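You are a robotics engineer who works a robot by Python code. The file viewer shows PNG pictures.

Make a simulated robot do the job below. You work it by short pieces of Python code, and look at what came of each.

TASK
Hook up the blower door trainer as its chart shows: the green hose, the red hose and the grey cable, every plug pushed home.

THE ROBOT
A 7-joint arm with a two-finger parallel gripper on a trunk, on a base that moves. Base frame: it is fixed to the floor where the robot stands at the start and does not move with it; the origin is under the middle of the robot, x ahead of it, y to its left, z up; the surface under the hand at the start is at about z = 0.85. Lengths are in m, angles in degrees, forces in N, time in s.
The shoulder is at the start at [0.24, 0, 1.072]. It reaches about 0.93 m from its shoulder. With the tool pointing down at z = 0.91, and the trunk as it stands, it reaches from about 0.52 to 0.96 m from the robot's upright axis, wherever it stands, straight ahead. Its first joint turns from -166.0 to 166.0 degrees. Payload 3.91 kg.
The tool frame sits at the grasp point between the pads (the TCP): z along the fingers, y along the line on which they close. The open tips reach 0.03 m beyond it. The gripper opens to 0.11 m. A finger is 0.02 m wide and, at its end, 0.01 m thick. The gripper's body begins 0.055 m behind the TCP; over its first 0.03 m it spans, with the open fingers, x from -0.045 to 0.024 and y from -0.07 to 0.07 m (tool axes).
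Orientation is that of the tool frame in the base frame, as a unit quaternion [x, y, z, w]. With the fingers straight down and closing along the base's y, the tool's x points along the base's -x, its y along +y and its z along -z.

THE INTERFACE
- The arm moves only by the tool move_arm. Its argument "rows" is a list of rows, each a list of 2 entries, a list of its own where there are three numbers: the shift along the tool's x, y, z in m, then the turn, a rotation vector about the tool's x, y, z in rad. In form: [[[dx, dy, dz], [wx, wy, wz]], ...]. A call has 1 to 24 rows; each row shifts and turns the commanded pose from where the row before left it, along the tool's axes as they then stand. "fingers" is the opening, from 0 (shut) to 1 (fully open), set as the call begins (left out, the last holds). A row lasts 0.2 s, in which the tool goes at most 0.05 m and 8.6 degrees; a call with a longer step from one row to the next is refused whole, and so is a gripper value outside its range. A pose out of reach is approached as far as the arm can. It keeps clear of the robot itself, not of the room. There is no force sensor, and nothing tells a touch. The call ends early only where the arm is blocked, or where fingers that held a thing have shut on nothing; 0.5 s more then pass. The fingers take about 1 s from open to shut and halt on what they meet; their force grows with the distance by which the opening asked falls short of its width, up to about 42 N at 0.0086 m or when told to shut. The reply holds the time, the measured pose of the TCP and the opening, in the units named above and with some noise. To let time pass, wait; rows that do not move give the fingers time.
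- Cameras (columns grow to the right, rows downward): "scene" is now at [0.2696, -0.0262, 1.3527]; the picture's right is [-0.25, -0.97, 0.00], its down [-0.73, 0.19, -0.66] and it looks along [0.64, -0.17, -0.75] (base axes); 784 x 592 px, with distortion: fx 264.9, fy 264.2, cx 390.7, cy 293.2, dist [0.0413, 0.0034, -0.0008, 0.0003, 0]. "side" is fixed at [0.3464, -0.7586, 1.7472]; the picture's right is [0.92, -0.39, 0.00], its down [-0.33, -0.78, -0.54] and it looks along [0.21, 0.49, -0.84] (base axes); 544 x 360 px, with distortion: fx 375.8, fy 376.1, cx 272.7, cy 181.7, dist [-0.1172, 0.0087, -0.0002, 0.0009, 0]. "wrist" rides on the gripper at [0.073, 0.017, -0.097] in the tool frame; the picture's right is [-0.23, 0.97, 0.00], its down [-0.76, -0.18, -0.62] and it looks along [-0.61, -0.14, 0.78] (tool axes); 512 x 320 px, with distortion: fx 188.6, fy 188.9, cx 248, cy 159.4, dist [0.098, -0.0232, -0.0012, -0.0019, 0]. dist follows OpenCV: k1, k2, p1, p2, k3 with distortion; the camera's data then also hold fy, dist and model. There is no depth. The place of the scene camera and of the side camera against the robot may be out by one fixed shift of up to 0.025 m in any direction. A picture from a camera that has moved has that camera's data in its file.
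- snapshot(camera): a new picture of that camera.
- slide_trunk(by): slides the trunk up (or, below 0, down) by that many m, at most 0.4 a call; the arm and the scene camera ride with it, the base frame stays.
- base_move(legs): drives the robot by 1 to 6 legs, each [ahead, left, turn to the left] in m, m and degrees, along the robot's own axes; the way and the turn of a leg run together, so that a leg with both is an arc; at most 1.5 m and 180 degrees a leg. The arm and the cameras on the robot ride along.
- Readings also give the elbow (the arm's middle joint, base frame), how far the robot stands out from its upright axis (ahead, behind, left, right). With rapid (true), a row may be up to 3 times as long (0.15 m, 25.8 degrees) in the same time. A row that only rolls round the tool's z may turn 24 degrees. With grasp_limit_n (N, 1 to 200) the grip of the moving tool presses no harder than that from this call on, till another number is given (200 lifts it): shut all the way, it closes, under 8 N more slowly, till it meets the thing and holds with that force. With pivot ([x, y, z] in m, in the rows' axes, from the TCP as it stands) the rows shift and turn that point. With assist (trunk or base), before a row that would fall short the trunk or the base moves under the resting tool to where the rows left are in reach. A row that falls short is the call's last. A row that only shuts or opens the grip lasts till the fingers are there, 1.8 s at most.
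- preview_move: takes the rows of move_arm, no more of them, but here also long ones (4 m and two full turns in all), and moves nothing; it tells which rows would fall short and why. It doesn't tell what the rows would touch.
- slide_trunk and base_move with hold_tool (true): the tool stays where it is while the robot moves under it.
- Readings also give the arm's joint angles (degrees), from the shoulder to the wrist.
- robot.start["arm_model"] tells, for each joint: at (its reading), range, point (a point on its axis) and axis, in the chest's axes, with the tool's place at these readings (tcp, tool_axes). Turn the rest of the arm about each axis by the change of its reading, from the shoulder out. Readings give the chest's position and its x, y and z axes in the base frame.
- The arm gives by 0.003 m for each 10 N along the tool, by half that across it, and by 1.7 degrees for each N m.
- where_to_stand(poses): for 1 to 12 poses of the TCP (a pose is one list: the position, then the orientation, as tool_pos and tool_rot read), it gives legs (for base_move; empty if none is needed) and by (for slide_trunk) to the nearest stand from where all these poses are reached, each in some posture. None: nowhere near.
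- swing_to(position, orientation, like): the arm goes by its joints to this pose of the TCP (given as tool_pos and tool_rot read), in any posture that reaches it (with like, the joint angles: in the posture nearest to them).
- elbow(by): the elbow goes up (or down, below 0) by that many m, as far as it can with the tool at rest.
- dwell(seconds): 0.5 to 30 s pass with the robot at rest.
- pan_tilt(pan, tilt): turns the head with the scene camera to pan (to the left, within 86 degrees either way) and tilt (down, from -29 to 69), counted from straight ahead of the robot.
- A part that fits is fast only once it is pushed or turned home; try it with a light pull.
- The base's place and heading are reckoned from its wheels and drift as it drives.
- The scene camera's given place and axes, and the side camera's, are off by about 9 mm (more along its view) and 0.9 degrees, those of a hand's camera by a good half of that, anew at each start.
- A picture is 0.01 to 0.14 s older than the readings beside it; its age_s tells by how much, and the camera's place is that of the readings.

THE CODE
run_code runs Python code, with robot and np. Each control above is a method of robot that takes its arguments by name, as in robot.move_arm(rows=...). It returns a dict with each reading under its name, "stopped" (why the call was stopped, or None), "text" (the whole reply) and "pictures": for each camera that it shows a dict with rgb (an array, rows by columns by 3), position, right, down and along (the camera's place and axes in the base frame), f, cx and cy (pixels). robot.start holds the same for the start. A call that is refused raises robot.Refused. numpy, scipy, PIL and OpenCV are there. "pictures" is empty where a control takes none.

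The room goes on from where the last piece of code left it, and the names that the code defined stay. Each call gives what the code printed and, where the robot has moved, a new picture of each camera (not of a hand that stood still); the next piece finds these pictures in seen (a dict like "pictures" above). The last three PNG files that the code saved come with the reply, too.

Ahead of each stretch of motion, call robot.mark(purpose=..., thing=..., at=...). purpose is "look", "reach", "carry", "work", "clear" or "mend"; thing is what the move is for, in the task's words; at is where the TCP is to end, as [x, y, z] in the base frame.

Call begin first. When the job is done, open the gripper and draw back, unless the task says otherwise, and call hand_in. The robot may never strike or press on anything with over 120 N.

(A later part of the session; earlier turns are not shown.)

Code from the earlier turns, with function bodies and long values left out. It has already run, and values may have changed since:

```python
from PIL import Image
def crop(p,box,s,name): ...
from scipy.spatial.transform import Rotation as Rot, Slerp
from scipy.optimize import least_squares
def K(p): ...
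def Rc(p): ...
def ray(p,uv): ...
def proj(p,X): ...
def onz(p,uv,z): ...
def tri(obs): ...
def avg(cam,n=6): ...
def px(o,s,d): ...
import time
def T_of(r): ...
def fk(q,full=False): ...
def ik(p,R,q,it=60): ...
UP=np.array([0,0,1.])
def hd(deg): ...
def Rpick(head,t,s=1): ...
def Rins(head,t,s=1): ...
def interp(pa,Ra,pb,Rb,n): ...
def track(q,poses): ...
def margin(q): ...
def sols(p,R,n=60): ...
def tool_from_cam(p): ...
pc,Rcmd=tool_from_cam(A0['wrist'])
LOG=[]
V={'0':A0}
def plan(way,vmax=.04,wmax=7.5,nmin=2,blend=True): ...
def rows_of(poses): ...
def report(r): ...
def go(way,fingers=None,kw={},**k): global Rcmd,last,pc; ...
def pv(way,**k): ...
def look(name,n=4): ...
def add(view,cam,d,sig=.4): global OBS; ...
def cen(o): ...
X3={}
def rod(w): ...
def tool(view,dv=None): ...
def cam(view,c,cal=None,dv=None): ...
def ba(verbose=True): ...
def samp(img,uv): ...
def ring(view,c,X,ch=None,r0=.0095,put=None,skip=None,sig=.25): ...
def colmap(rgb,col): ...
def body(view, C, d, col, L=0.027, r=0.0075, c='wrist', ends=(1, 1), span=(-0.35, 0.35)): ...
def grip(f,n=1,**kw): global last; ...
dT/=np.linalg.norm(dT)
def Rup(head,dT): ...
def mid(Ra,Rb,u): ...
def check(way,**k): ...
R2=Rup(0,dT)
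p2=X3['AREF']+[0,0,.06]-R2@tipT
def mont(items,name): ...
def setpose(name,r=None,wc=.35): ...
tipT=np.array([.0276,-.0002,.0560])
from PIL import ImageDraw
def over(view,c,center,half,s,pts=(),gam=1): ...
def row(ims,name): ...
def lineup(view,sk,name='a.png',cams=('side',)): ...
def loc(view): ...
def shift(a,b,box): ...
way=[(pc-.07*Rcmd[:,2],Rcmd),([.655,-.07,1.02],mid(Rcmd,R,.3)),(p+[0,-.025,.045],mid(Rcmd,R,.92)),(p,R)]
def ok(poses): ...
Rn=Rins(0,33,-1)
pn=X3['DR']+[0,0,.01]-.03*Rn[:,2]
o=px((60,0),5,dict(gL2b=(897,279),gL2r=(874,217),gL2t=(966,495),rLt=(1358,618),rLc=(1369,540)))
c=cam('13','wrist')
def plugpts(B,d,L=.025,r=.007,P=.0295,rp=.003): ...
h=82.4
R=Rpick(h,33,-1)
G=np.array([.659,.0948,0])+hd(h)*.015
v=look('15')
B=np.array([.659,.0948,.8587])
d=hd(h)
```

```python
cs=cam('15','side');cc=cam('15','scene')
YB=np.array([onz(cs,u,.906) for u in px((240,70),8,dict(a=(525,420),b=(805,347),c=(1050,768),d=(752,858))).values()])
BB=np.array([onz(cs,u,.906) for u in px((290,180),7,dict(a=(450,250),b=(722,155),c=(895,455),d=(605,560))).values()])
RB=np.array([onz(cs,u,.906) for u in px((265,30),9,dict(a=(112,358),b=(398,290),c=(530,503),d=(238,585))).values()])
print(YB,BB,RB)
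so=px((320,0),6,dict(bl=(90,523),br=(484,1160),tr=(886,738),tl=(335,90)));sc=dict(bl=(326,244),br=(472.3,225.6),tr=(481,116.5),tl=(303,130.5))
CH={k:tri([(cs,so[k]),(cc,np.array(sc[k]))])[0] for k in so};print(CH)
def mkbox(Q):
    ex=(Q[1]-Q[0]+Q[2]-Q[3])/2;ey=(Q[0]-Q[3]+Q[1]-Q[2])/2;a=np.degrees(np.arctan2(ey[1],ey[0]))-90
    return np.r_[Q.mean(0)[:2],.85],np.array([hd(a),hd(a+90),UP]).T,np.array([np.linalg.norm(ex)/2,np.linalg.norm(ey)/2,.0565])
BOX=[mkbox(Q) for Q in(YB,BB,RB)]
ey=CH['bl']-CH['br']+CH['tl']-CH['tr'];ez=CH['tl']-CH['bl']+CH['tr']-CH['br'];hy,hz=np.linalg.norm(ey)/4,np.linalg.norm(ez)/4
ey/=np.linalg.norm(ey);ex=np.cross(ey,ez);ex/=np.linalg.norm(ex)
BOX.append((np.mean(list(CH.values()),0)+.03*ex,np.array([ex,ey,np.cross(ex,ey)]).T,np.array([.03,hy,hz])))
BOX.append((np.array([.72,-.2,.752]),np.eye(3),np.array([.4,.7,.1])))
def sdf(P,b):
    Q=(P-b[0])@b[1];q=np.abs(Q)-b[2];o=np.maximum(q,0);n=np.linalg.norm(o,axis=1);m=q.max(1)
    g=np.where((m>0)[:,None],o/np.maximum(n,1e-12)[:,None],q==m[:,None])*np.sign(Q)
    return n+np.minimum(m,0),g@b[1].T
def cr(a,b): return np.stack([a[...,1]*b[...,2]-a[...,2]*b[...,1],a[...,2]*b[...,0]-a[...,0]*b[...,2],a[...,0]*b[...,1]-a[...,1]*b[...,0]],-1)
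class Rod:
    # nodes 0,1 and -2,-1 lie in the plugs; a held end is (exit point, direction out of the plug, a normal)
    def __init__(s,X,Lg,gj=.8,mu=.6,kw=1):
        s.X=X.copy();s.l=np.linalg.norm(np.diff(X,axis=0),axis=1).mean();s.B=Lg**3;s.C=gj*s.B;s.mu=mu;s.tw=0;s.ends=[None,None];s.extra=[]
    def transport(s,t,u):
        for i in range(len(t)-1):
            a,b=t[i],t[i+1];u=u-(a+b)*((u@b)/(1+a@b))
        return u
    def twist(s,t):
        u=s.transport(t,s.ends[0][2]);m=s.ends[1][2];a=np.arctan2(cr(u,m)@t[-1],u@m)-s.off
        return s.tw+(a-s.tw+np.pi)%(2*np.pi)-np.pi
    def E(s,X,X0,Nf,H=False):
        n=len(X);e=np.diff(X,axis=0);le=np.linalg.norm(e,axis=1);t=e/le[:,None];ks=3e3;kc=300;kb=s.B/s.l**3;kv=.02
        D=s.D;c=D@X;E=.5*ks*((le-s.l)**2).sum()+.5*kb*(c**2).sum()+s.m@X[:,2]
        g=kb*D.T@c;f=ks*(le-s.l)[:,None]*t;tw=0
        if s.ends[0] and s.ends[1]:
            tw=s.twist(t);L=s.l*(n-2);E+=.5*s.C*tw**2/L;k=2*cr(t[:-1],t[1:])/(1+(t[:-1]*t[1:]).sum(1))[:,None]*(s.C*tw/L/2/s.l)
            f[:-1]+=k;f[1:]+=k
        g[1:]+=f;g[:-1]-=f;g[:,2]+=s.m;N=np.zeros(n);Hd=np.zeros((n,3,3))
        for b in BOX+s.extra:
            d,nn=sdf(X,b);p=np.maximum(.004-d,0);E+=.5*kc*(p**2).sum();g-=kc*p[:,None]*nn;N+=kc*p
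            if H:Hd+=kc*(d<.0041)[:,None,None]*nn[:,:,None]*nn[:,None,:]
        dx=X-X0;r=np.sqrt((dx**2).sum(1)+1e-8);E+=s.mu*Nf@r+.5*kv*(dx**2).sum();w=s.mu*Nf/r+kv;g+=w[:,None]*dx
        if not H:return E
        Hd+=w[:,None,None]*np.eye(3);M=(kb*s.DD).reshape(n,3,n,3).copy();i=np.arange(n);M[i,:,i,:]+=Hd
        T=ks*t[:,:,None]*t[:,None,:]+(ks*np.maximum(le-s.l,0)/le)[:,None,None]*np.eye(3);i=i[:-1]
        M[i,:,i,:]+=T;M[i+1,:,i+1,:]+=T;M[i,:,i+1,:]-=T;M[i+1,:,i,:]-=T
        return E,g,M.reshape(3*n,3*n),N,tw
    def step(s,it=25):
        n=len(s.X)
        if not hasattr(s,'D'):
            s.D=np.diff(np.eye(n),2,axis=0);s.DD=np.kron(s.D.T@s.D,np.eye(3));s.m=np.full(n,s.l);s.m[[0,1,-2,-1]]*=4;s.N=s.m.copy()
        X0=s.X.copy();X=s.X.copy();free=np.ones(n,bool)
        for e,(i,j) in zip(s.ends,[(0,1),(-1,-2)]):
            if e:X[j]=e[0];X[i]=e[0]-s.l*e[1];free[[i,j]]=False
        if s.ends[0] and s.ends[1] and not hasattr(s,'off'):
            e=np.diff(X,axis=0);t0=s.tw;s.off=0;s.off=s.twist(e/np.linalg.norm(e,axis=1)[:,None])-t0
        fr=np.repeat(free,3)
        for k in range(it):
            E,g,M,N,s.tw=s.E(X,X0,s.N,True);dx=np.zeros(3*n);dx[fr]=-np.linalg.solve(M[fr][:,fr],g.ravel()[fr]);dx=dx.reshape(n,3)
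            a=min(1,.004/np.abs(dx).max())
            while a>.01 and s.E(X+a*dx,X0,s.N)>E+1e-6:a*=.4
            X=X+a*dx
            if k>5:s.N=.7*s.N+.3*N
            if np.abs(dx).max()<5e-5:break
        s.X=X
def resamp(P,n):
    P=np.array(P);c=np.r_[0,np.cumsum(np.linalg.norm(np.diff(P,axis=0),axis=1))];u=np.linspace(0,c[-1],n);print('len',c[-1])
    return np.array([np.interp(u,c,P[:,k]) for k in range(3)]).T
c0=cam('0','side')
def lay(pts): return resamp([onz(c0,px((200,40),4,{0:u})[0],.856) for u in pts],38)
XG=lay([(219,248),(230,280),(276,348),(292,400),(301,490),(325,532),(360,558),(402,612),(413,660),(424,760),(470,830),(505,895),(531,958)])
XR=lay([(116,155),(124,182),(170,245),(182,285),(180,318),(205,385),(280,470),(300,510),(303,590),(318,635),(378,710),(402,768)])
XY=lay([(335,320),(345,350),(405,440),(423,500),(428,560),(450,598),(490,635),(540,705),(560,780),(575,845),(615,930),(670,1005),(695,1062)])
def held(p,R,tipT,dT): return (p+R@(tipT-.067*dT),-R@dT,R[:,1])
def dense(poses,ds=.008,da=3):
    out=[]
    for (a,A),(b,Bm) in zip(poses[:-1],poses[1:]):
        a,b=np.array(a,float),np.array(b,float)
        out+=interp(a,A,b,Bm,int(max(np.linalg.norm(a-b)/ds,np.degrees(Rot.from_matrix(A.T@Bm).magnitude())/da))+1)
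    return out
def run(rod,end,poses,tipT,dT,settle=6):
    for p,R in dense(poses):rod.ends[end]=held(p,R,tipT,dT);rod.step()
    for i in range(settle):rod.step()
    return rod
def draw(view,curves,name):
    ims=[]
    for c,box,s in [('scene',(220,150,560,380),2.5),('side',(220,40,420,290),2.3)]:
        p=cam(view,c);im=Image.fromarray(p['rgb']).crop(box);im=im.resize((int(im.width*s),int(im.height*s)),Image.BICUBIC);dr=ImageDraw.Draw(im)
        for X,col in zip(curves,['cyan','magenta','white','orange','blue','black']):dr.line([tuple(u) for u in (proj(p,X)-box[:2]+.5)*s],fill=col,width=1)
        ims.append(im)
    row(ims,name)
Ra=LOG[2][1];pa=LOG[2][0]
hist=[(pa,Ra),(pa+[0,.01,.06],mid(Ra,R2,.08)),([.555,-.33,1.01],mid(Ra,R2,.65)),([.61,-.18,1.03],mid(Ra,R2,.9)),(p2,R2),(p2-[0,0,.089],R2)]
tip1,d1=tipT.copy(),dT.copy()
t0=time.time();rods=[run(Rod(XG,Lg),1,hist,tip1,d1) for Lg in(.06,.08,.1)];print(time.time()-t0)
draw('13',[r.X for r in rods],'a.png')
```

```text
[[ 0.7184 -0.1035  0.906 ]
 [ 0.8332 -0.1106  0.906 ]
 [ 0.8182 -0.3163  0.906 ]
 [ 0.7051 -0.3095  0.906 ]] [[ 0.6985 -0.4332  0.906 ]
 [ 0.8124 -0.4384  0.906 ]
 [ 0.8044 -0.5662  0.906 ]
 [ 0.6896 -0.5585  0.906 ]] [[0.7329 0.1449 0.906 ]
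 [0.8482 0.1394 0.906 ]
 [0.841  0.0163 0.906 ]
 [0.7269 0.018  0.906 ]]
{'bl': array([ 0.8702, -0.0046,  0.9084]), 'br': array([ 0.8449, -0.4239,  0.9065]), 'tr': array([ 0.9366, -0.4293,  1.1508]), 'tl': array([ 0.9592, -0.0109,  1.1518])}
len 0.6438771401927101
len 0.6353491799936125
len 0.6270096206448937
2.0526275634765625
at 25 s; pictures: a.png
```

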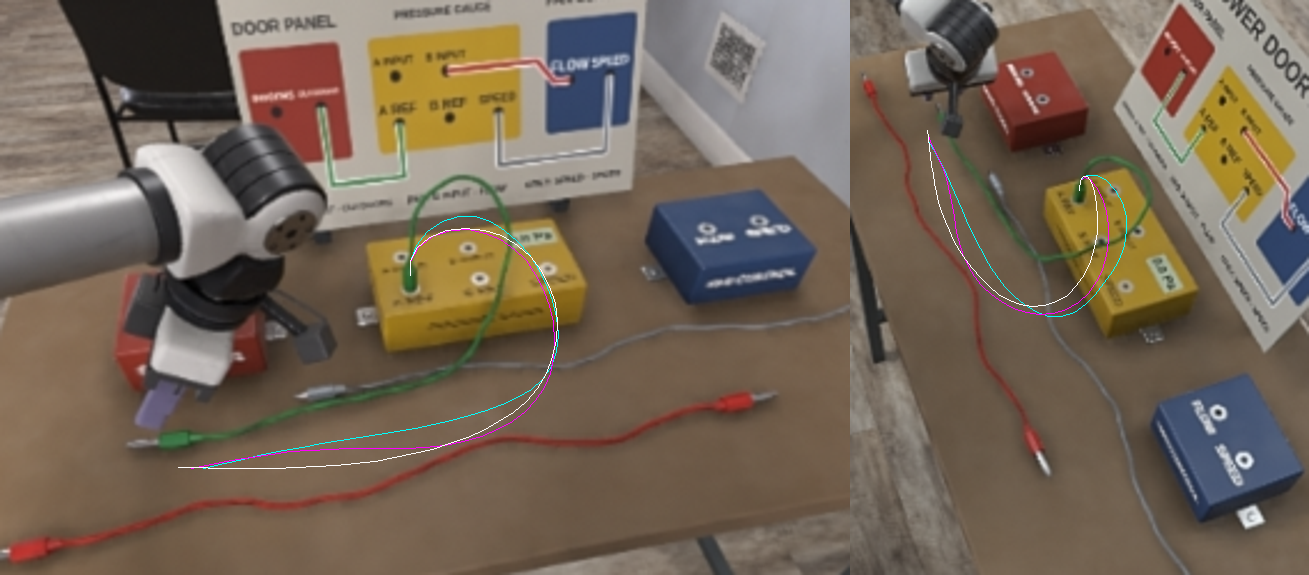

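```python
import copy
from scipy.spatial import cKDTree
def fitcurve(X0,obs,fix):
    trees=[]
    for p,uv in obs:
        uv=np.array(uv);c=np.r_[0,np.cumsum(np.linalg.norm(np.diff(uv,axis=0),axis=1))];u=np.linspace(0,c[-1],3000)
        from scipy.interpolate import CubicSpline
        sp=CubicSpline(c,uv);T=sp(u,1);T/=np.linalg.norm(T,axis=1)[:,None];trees.append((p,cKDTree(sp(u)),np.c_[-T[:,1],T[:,0]]))
    def f(x):
        X=x.reshape(-1,3);out=[]
        for p,t,Nn in trees:
            uv=proj(p,X);i=t.query(uv)[1];out.append(((uv-t.data[i])*Nn[i]).sum(1))
        le=np.linalg.norm(np.diff(X,axis=0),axis=1);out+= [(le-le.mean())*2e3,np.diff(X,2,axis=0).ravel()*150]+[(X[i]-P)*2e3 for i,P in fix.items()]
        return np.concatenate(out)
    s=least_squares(f,X0.ravel(),max_nfev=60);X=s.x.reshape(-1,3);print(s.cost,np.linalg.norm(np.diff(X,axis=0),axis=1).sum());return X
def pl(o,s,pts): return list(px(o,s,dict(enumerate(pts))).values())
uS=pl((240,70),8,[(185,215),(205,270),(250,345),(330,462),(410,585),(480,652),(530,660),(620,648),(760,600),(840,545),(880,470),(865,385),(800,330),(730,310),(670,340),(645,400),(640,440)])
uC=pl((260,200),6,[(215,757),(330,738),(470,690),(620,660),(780,620),(860,580),(920,495),(965,385),(984,280),(965,195),(920,143),(865,130),(800,160),(757,220),(744,330),(744,380)])
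pt,Rt=tool('15');dT=Rt.T@hd(82.4);dT[1]=0;dT/=np.linalg.norm(dT);tipT=Rt.T@(B-pt)+.0555*dT;tipT[1]=0;print(dT,tipT)
eA=(X3['AREF']+.037*UP,UP,np.array([0,1.,0]));e0=held(pt,Rt,tipT,dT)
X0=resamp([e0[0]-.017*e0[1],e0[0],[.655,-.1,.856],[.675,-.18,.865],[.73,-.22,.92],[.78,-.22,.98],[.77,-.17,1.02],[.75,-.135,.99],eA[0]-.017*UP],38)
XG1=fitcurve(X0,[(cs,uS),(cc,uC)],{1:e0[0],36:eA[0]});print(XG1[::2].round(3))
for Lg in(.06,.08,.1,.13):
  for tw in(-6,-4,-2,0,2,4,6):
    r=Rod(XG1,Lg);r.ends=[e0,eA];r.tw=tw
    for i in range(25):r.step()
    print(Lg,tw,round(r.tw,1),np.sqrt(((r.X-XG1)**2).sum(1).mean()).round(4),end=' | ')
  print()
```

```text
[-0.8376  0.      0.5464] [-0.0343  0.      0.0514]
len 0.627137247379061
6.501048568455955 0.6195692553440441
[[ 0.66   0.1    0.856]
 [ 0.654  0.067  0.858]
 [ 0.652  0.034  0.864]
 [ 0.652  0.001  0.869]
 [ 0.655 -0.032  0.867]
 [ 0.659 -0.065  0.861]
 [ 0.663 -0.098  0.857]
 [ 0.666 -0.131  0.857]
 [ 0.672 -0.163  0.863]
 [ 0.687 -0.189  0.878]
 [ 0.704 -0.208  0.899]
 [ 0.723 -0.225  0.922]
 [ 0.746 -0.237  0.944]
 [ 0.771 -0.238  0.965]
 [ 0.789 -0.221  0.987]
 [ 0.787 -0.19   0.998]
 [ 0.772 -0.161  0.997]
 [ 0.756 -0.141  0.976]
 [ 0.749 -0.135  0.944]]
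0.06 -6 -5.3 0.0323 | 0.06 -4 -3.5 0.0311 | 0.06 -2 -1.7 0.0302 | 0.06 0 0.1 0.0297 | 0.06 2 1.9 0.0295 | 0.06 4 3.6 0.0297 | 0.06 6 5.3 0.0307 | 
0.08 -6 -5.9 0.0082 | 0.08 -4 -4.0 0.0068 | 0.08 -2 -2.1 0.0079 | 0.08 0 -0.2 0.0095 | 0.08 2 1.8 0.0112 | 0.08 4 3.5 0.0333 | 0.08 6 5.6 0.0255 | 
0.1 -6 -6.1 0.0118 | 0.1 -4 -4.1 0.0143 | 0.1 -2 -2.2 0.0162 | 0.1 0 -0.4 0.0271 | 0.1 2 1.5 0.033 | 0.1 4 3.4 0.0381 | 0.1 6 5.0 0.0488 | 
0.13 -6 -6.1 0.0176 | 0.13 -4 -4.2 0.0194 | 0.13 -2 -2.3 0.0261 | 0.13 0 -0.7 0.0376 | 0.13 2 0.9 0.0561 | 0.13 4 2.4 0.0771 | 0.13 6 4.1 0.0934 |
at 25 s; pictures: none, as the robot has not moved
```

```python
def top(curves,title='',W=400):
    s=W/1.05;im=Image.new('RGB',(W,int(.55*s)),'white');dr=ImageDraw.Draw(im);f=lambda P:[((.33-p[1])*s,(1.0-p[0])*s) for p in P]
    for Q,c in[(YB,'#ffe080'),(BB,'#a0b8ff'),(RB,'#ffb0b0')]:dr.polygon(f(Q),fill=c)
    dr.polygon(f([CH[k] for k in('bl','br','tr','tl')]),fill='#ddd');dr.line(f(XY),fill='grey');dr.line(f([[.503,.305],[.44,-.69]]),fill='brown')
    for k in['DR','AREF','BIN','SPD','FLOW','SPDb']:
        x,y=f([X3[k]])[0];dr.ellipse([x-2,y-2,x+2,y+2],fill='black')
    for X in curves:
        for a,b in zip(X[:-1],X[1:]):
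            u=np.clip((a[2]-.856)/.15,0,1);dr.line(f([a,b]),fill=(int(255*u),int(130*(1-u)),0))
    dr.text((2,2),title,fill='black');return im
def grid(ims,n,name):
    w,h=ims[0].size;M=Image.new('RGB',(w*n,h*((len(ims)+n-1)//n)),'white')
    for i,m in enumerate(ims):M.paste(m,(i%n*w,i//n*h))
    M.save(name)
base=[]
for Lg,tw in[(.065,-3),(.075,-4),(.075,-2),(.08,0),(.09,-3)]:
    r=Rod(XG1,Lg);r.ends=[e0,eA];r.tw=tw;r.extra=[(X3['AREF'],np.eye(3),np.array([.007,.007,.03]))];r.step();base.append(r)
for r in base:r.extra=[]
def carry(h,via):
    Rn=Rup(h,dT);w=[(pc+[0,0,.05],Rcmd)]
    for P,u in via:
        Rm=mid(Rcmd,Rn,u);w.append((np.array(P)-Rm@tipT,Rm))
    return w+[(X3['DR']+.06*UP-Rn@tipT,Rn)]
ims=[];t0=time.time()
for nm,via in[('direct',[([.70,.12,.97],.5)]),('mid',[([.68,.19,1.03],.4),([.78,.17,1.06],.85)]),('far',[([.68,.25,1.05],.3),([.80,.28,1.1],.7),([.81,.12,1.02],1)]),('high',[([.67,.14,1.12],.4),([.78,.1,1.2],.8)])]:
  for h in(-45,0,45):
    w=carry(h,via);w=[(pc,Rcmd)]+w+[(w[-1][0]-.09*UP,w[-1][1])]
    ims.append(top([run(copy.deepcopy(r),0,w,tipT,dT,15).X for r in base],f'{nm} {h}'))
grid(ims,3,'a.png');print(time.time()-t0)
```

```text
58.730820178985596
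at 25 s; pictures: a.png
```

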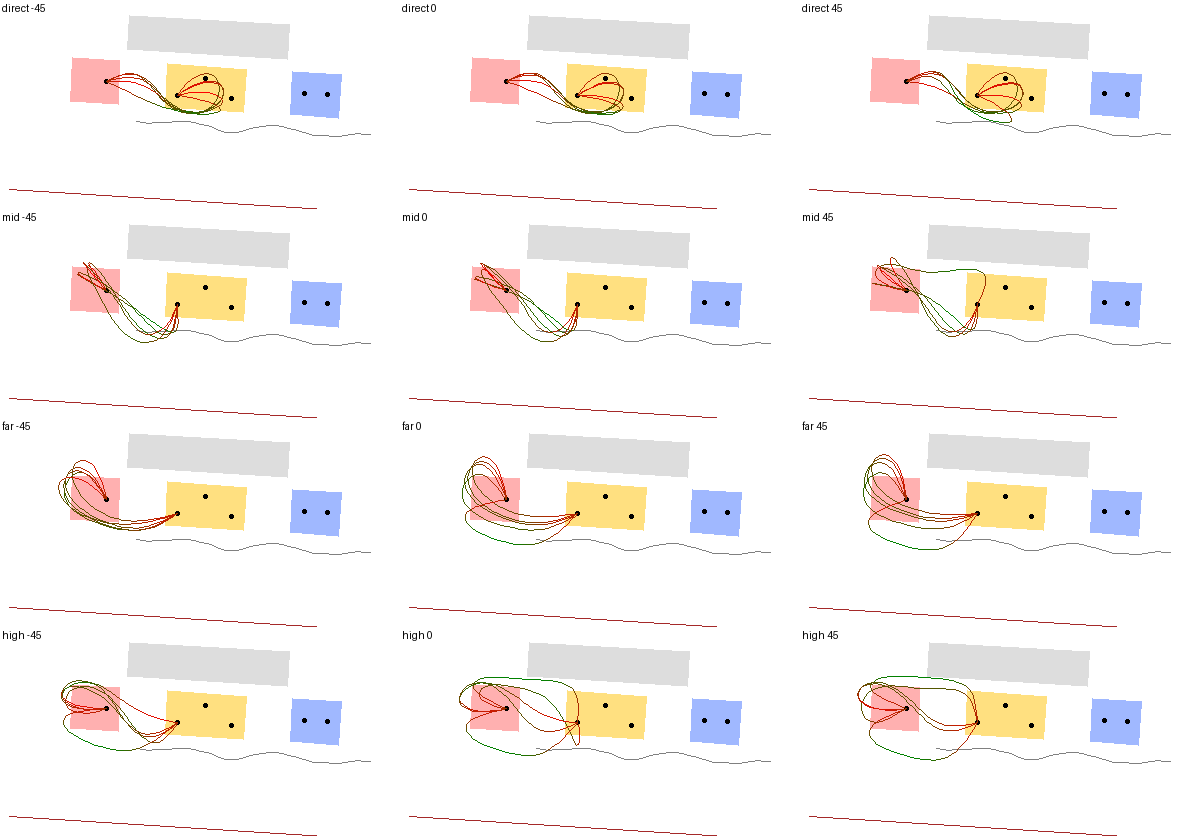

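```python
ims=[];CAND=[('back',[([.71,.17,1.04],.4),([.87,.2,1.1],.8),([.85,.11,1.01],1)]),('back low',[([.71,.18,1.0],.4),([.87,.22,1.03],.8),([.86,.12,.99],1)]),('back high',[([.70,.15,1.08],.35),([.83,.15,1.17],.7),([.83,.10,1.05],1)]),('back small',[([.71,.15,1.02],.4),([.84,.15,1.08],.8),([.83,.09,1.01],1)])]
for nm,via in CAND:
  for h in(-30,0,30):
    w=carry(h,via);w=[(pc,Rcmd)]+w+[(w[-1][0]-.09*UP,w[-1][1])]
    ims.append(top([run(copy.deepcopy(r),0,w,tipT,dT,15).X for r in base],f'{nm} {h}'))
grid(ims,3,'a.png')
```

```text
at 25 s; pictures: a.png
```

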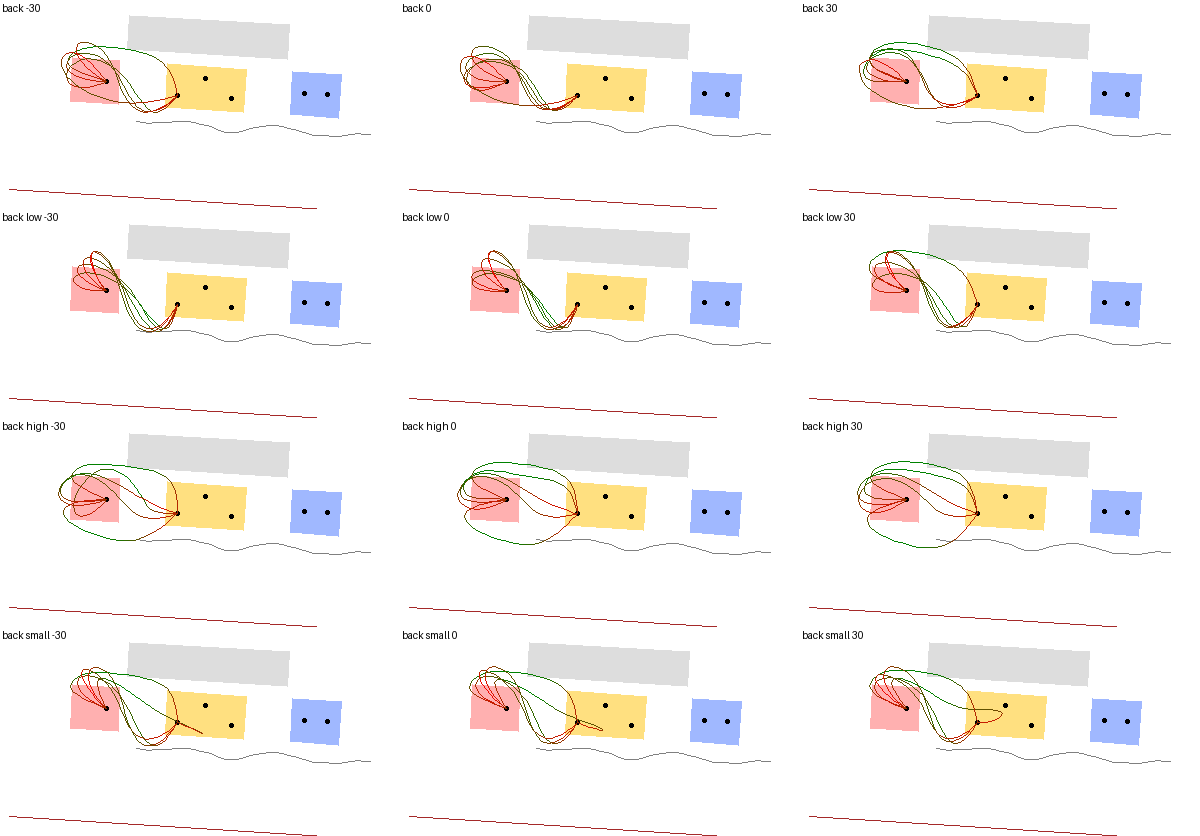

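```python
w=carry(15,[([.71,.17,1.04],.4),([.87,.2,1.12],.8),([.85,.11,1.01],1)]);Rn=w[-1][1]
check(w)
if ok(w+[(w[-1][0]-.1*UP,Rn)]):
    robot.mark(purpose='carry',thing='green hose plug to OUTDOORS, drawing the slack off the gauge',at=(X3['DR']-Rn@tipT).tolist())
    wrest=w[3:];go(w[:3])
    v=look('16');setpose('16')
    mont([(v['scene'],(230,110,440,330),3.5),(v['side'],(260,0,400,170),4.5)],'a.png')
```

```text
0 [0.666 0.15  0.872] [-57. 106. 100. 123. 100. 101.  34.] 0.0
3 [0.675 0.156 0.94 ] [-63. 109.  88. 121.  93. 101.  31.] 0.0
6 [0.692 0.165 0.994] [-69. 109.  78. 116.  90.  97.  22.] 0.0
9 [0.721 0.172 1.044] [-72. 108.  70. 111.  89.  93.  11.] 0.0
12 [0.782 0.184 1.075] [-70. 107.  69. 102.  94.  87.  -1.] 0.0
15 [0.849 0.196 1.108] [-66. 106.  68.  92. 100.  79. -14.] 0.0
18 [0.858 0.148 1.057] [-68. 100.  72. 107. 117.  73. -48.] 0.0
21 [0.814 0.077 0.986] [-67.  95.  79. 125. 135.  80. -76.] 0.0
end 23 [-66.  94.  81. 131. 137.  85. -82.] 1.0020543953488835e-06
every row is in reach
t 29.1 stopped None pos [0.862  0.1848 1.1778] err mm [ 2.8 -0.2 -1.1] rot err [-0.07  0.1  -0.13] grip 0.0128 q [-64.4, 105.2, 67.6, 88.9, 102.9, 77.3, -18.2] elbow [0.4182, 0.2961, 1.1807] chest [0.1409, 0.0001, 1.0722]
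at 29 s; pictures: scene, wrist, side, a.png
```

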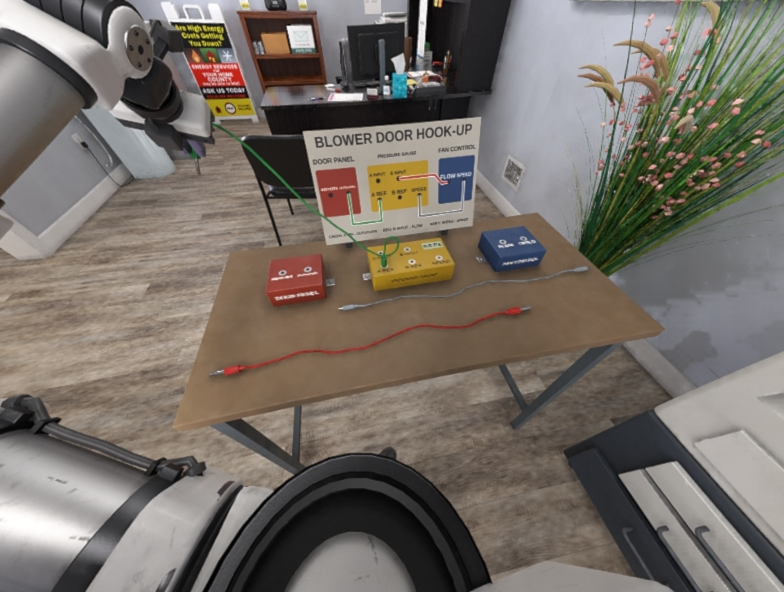

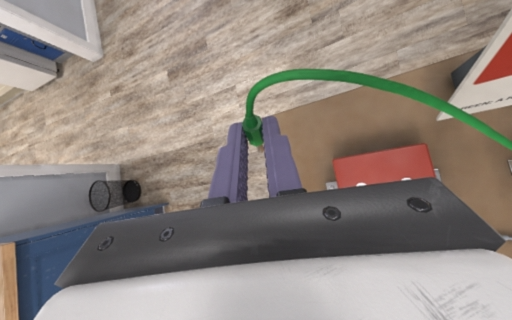

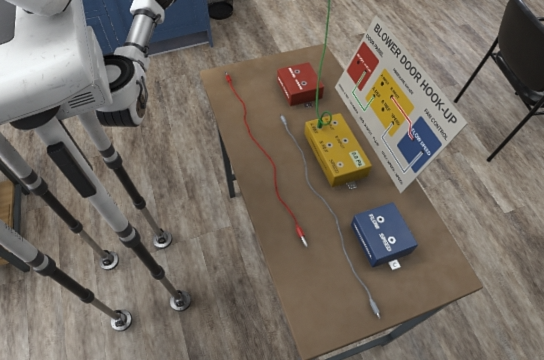

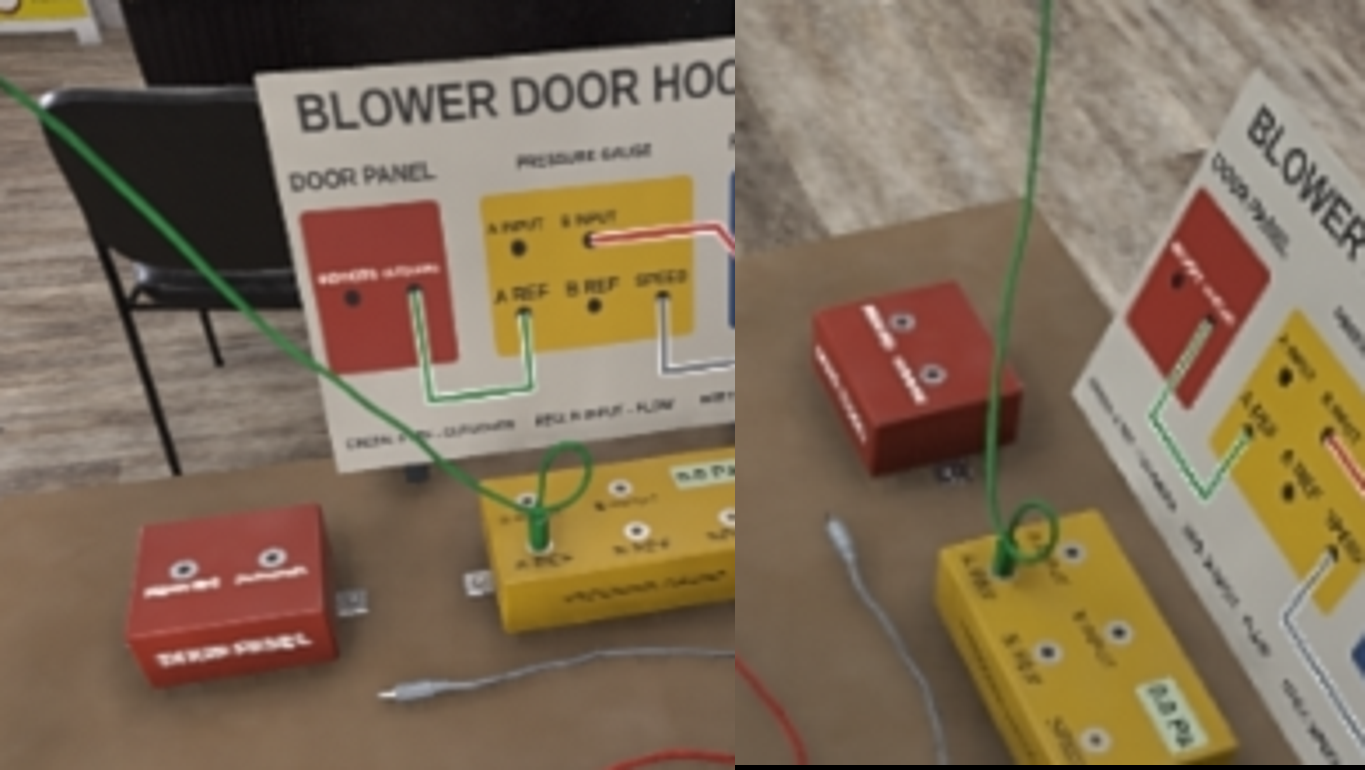

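```python
_sdf=sdf
def sdf(P,b):
    d,n=_sdf(P,b)
    if len(b)>3:d=d.copy();d[b[3]]=1
    return d,n
post=(X3['AREF']+[.001,-.002,0],np.array([hd(10),hd(100),UP]).T,np.array([.003,.004,.2]),slice(-7,None))
p15,R15=LOG[-2][0],LOG[-2][1]
base2=[]
for r in base:
    r=copy.deepcopy(r);r.extra=[post];base2.append(run(r,0,[(p15,R15)]+w[:3],tipT,dT))
draw('16',[r.X for r in base2],'b.png')
ims=[]
for nm,via in[('straight',[]),('plan',[[.85,.11,1.01]]),('down first',[[.88,.22,1.0],[.86,.12,.97]])]:
  for h in(-30,0,30):
    Rn=Rup(h,dT);ww=[(pc,Rcmd)]+[(np.array(P)-Rn@tipT,Rn) for P in via+[X3['DR']+.06*UP,X3['DR']-.03*UP]]
    ims.append(top([run(copy.deepcopy(r),0,ww,tipT,dT,15).X for r in base2],f'{nm} {h}'))
grid(ims,3,'a.png')
mont([(V[w_]['wrist'],(225,100,285,165),10) for w_ in ['15','16']],'c.png')
```

```text
at 29 s; pictures: b.png, a.png, c.png
```

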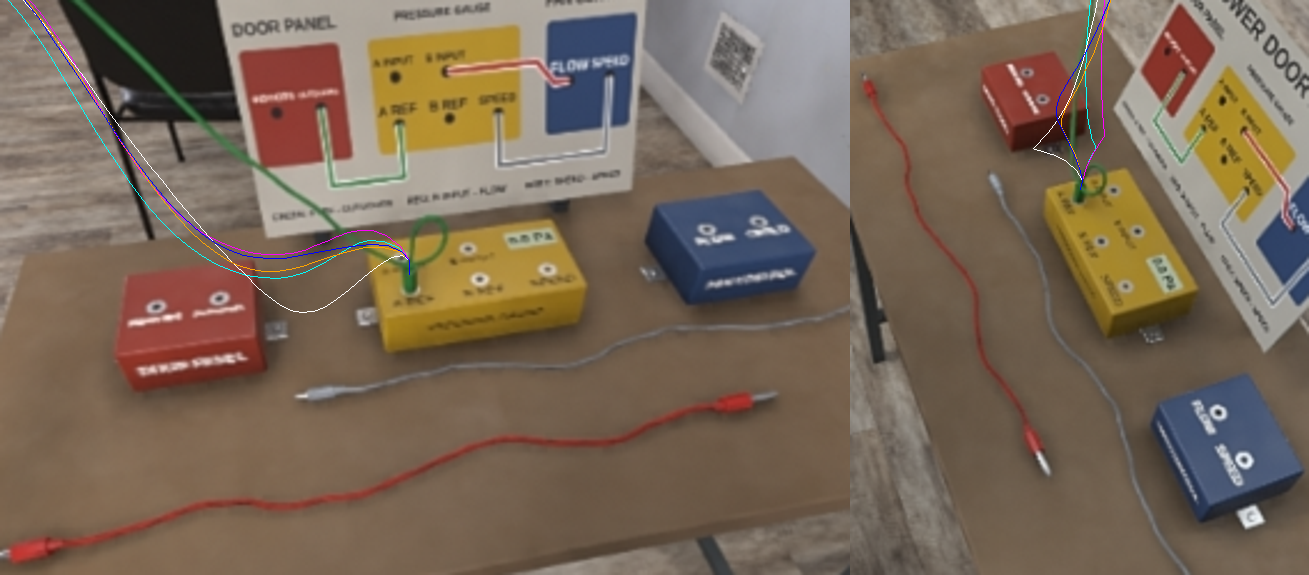

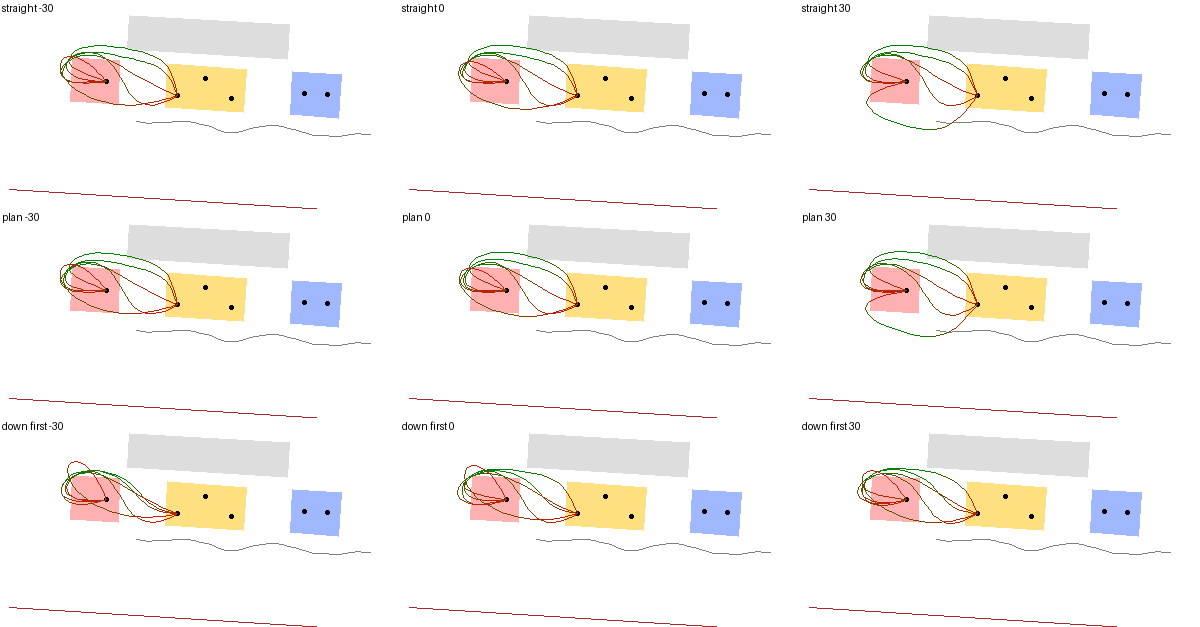

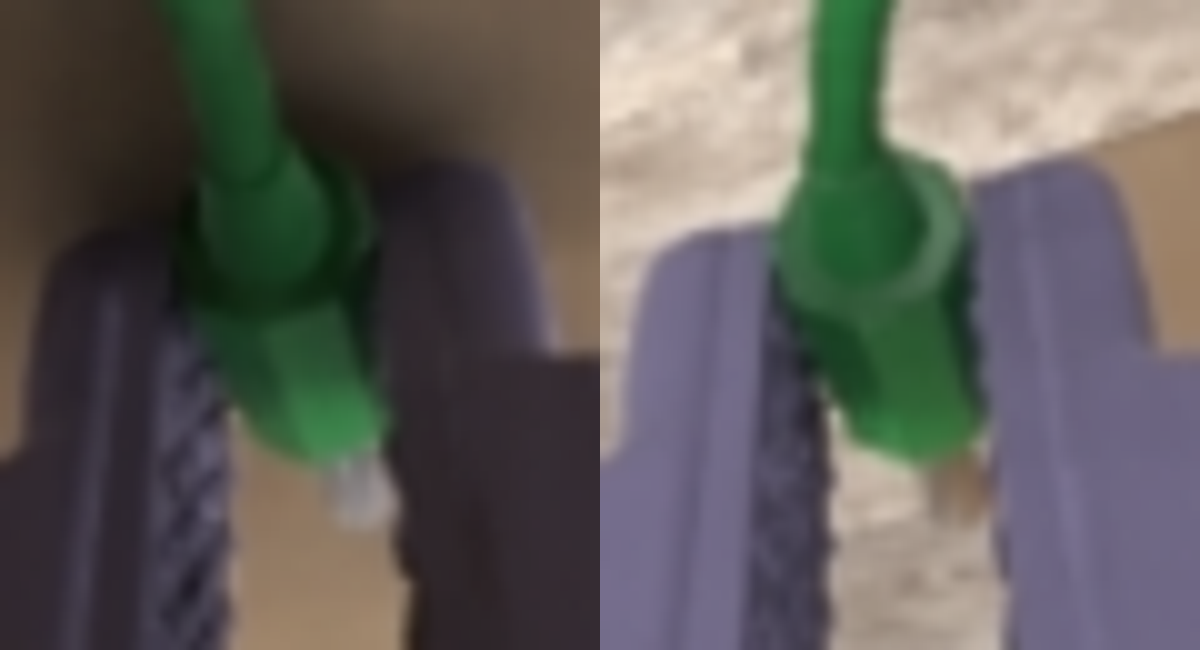

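```python
Rn=Rup(0,dT);Rm=mid(Rcmd,Rn,.5)
w=[(np.array([.87,.17,1.01])-Rm@tipT,Rm),(X3['DR']+.045*UP-Rn@tipT,Rn)]
go(w)
v=look('17');setpose('17');print((tool_from_cam(v['wrist'])[0]-pc)*1e3)
crop(v['wrist'],(160,80,320,210),7,'a.png')
```

```text
t 31.3 stopped None pos [0.7627 0.0511 1.0081] err mm [ 1.5  0.3 -0.7] rot err [-0.2  -0.09 -0.11] grip 0.0127 q [-73.0, 83.4, 78.6, 131.9, 135.9, 72.1, -60.9] elbow [0.3793, 0.3343, 1.0405] chest [0.1409, 0.0003, 1.0722]
[1.565  0.7519 1.1076]
at 31 s; pictures: scene, wrist, side, a.png
```

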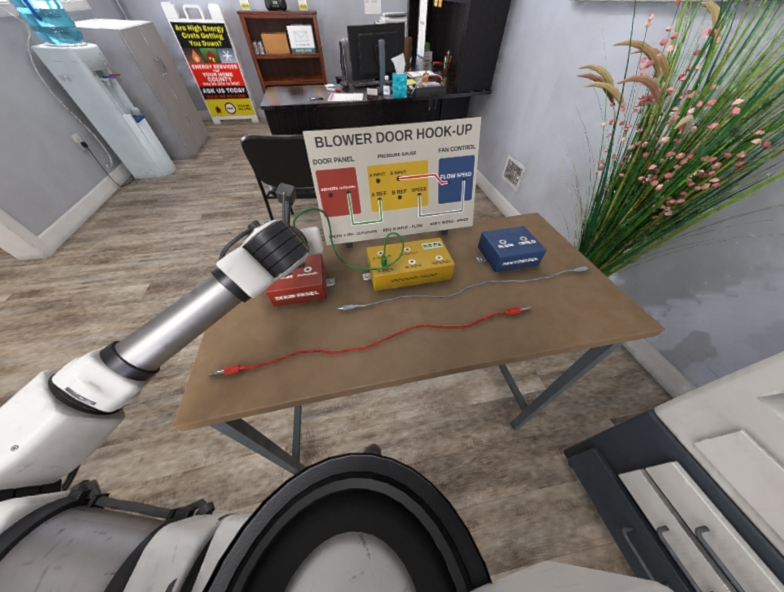

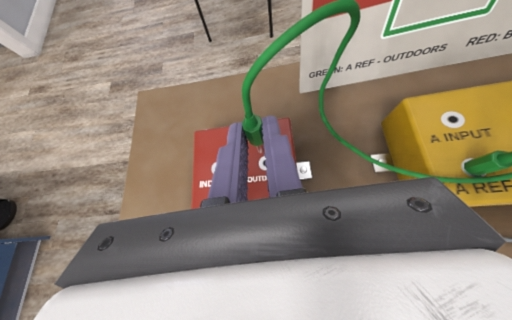

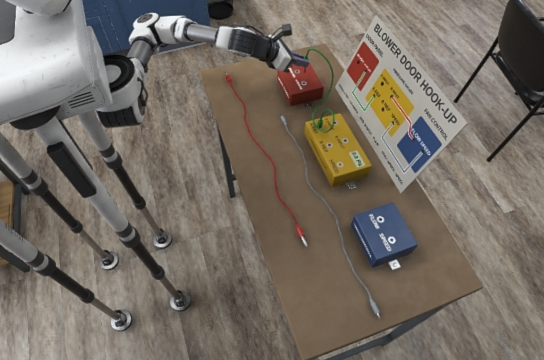

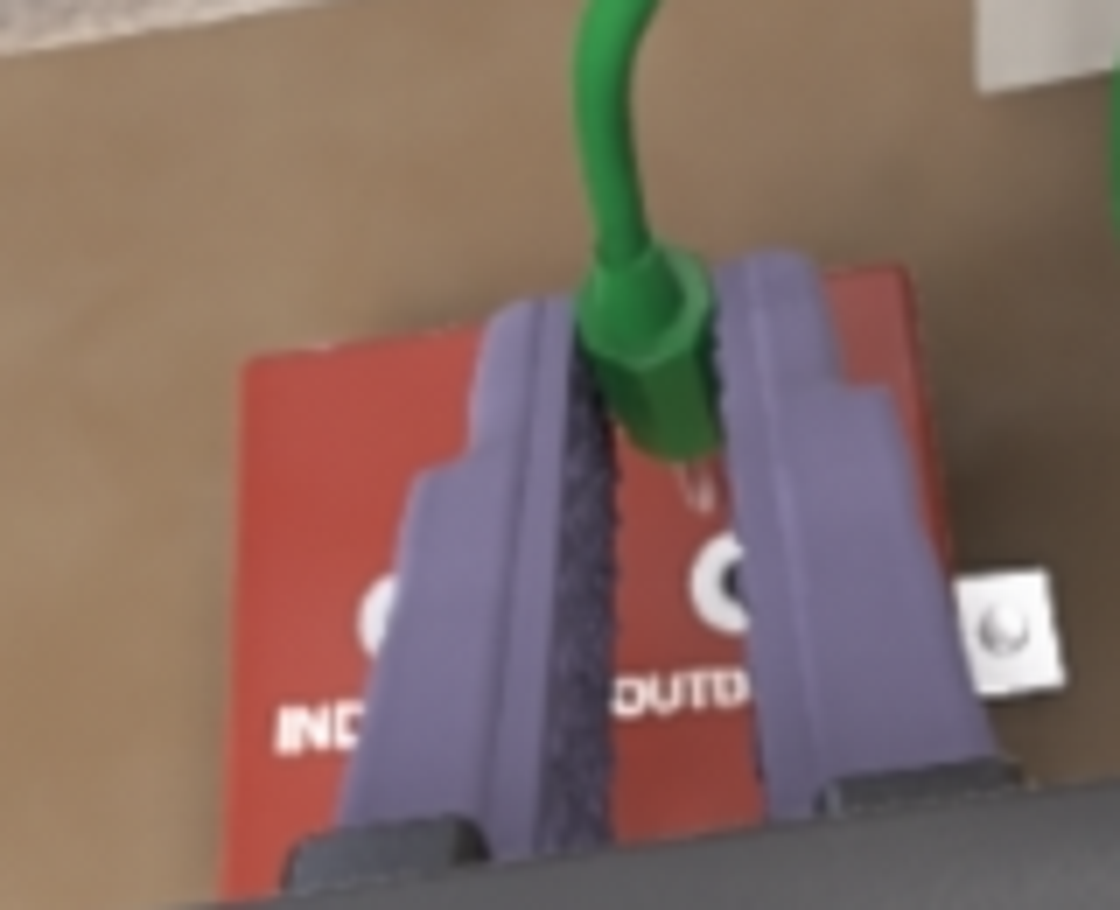

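```python
def arc(view,X,angs,r0=.00912,put=None,ch=None,sig=.3,c='wrist'):
    p=cam(view,c);im=p['rgb'].astype(float);img=im.min(2) if ch is None else im[...,ch];X=np.array(X,float)
    for it in range(3):
        pts=[]
        for a in angs:
            rr=np.linspace(r0-.003,r0+.003,31);val=samp(img,proj(p,X+rr[:,None]*hd(a)))
            g=-np.gradient(np.convolve(np.pad(val,3,'edge'),np.ones(7)/7,'valid'));g=np.clip(g-.4*g.max(),0,None)
            if g.sum()>3:pts.append((X+(g@rr/g.sum())*hd(a))[:2])
        pts=np.array(pts)
        s=least_squares(lambda x:(np.linalg.norm(pts-x,axis=1)-r0)*1e3,X[:2],loss='cauchy',f_scale=.2);X[:2]=s.x
    uv=proj(p,X);print('arc',view,put,X,'med',np.median(np.abs(s.fun)).round(2),len(pts),uv)
    if put:add(view,c,{put:uv},sig)
    return X
arc('17',X3['DR'],range(10,175,5),put='DR');ring('17','wrist',X3['AIN'],put='AIN')
ba(['DR','DL','AREF','BIN'])
def toolray(view,uv):
    pt,Rt=tool(view);o,d=ray(cam(view,'wrist'),uv);return Rt.T@(o-pt),Rt.T@d
def at_axial(view,uv,P,dT):
    o,d=toolray(view,uv);return o+d*((P-o)@dT)/(d@dT)
o=px((225,100),10,dict(t=(361,501),b=(273,231)))
bT=at_axial('17',o['b'],tipT-.0555*dT,dT);tT=at_axial('17',o['t'],tipT,dT)
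print('old',tipT-.0555*dT,tipT,dT,'new',bT,tT,(tT-bT)/np.linalg.norm(tT-bT))
lineup('17','DR')
```

```text
arc 17 DR [0.7876 0.0515 0.907 ] med 0.08 33 [265.7689 162.5786]
ring 17 wrist AIN [ 0.8003 -0.1364  0.907 ] r 9.07 med 0.04 60 [452.2508 119.1001]
cost 47.4 n 179
wrist [ 0.  -4.5  1.1] [-0.24 -0.32 -0.49] [-0.     -0.5473 -0.462 ] sd [0.5 0.5 0.7]
scene [-4.3 -3.1  4.6] [ 0.37 -0.3   0.53] [-0.0008 -0.0366  0.0207] sd [2.  1.5 2.1]
side [-9.3 -0.6 -0.6] [ 0.34  0.1  -0.05] [-0.0014 -0.056  -0.0297] sd [3.9 3.7 4.4]
DL [0.7909 0.1112 0.9064] [1.  0.7 0.8]
DR [0.7871 0.0512 0.9064] [0.8 0.5 0.8]
AREF [ 0.7494 -0.1352  0.9064] [0.6 0.3 0.6]
BIN [ 0.7954 -0.2102  0.9064] [0.7 0.5 0.6]
  big ('0', 'scene', 'yRc') [ 1.1 -0.2]
  big ('1', 'scene', 'gRc') [-0.8 -0.2]
old [0.0122 0.     0.021 ] [-0.0343  0.      0.0514] [-0.8376  0.      0.5464] new [0.0122 0.0004 0.0211] [-0.0339 -0.0006  0.052 ] [-0.8304 -0.0179  0.5569]
tip - socket mm [-1.04 -0.35 46.56] d [-0.0004 -0.0026 -1.    ]
wrist box (np.int64(228), np.int64(95), np.int64(298), np.int64(215)) scale 6
side box (np.int64(289), np.int64(56), np.int64(319), np.int64(96)) scale 18
at 31 s; pictures: a.png
```

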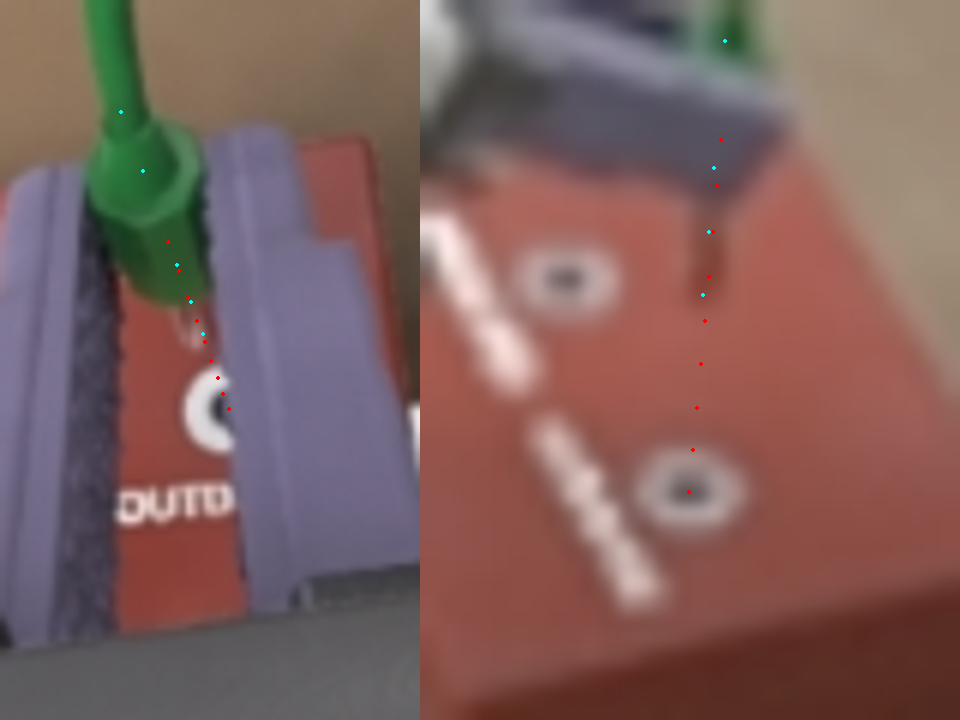

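```python
tipT=tT.copy();dT=dT+(tT-bT)/np.linalg.norm(tT-bT);dT/=np.linalg.norm(dT)
def aim(view,sk,hgt,Rn,corr=(0,0,0)):
    pt,Rt=tool(view);err=(pt+Rt@tipT)-(pc+Rcmd@tipT)
    return X3[sk]+hgt*UP-err-Rn@tipT+corr,Rn
Rn=Rup(0,dT)
go([aim('17','DR',.005,Rn)],vmax=.025)
v=look('18');setpose('18');print((tool_from_cam(v['wrist'])[0]-pc)*1e3)
arc('18',X3['DR'],range(75,190,5),put='DR');ring('18','wrist',X3['AIN'],put='AIN');arc('18',X3['DL'],range(-40,220,5),put='DL')
loc('18');lineup('18','DR')
```

```text
t 32.6 stopped None pos [0.761  0.0503 0.9665] err mm [-0.8 -0.7 -0.9] rot err [-0.2  -0.2  -0.12] grip 0.0127 q [-74.3, 79.2, 84.0, 132.6, 142.0, 70.2, -61.4] elbow [0.3701, 0.3327, 1.0087] chest [0.1409, 0.0002, 1.0722]
[-0.7219 -0.1859  0.4042]
arc 18 DR [0.7877 0.0507 0.9064] med 0.05 23 [261.0059 149.71  ]
ring 18 wrist AIN [ 0.8006 -0.1378  0.9064] r 9.09 med 0.04 60 [491.26    92.7709]
arc 18 DL [0.7914 0.1105 0.9064] med 0.04 52 [203.5674 156.3376]
loc 18 tool-cmd mm [-1.36  0.26  0.91] cost 1.3
tip - socket mm [-1.83 -0.04  5.03] d [ 0.002  -0.0031 -1.    ]
wrist box (np.int64(222), np.int64(78), np.int64(292), np.int64(198)) scale 6
side box (np.int64(289), np.int64(56), np.int64(319), np.int64(96)) scale 18
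at 33 s; pictures: scene, wrist, side, a.png
```

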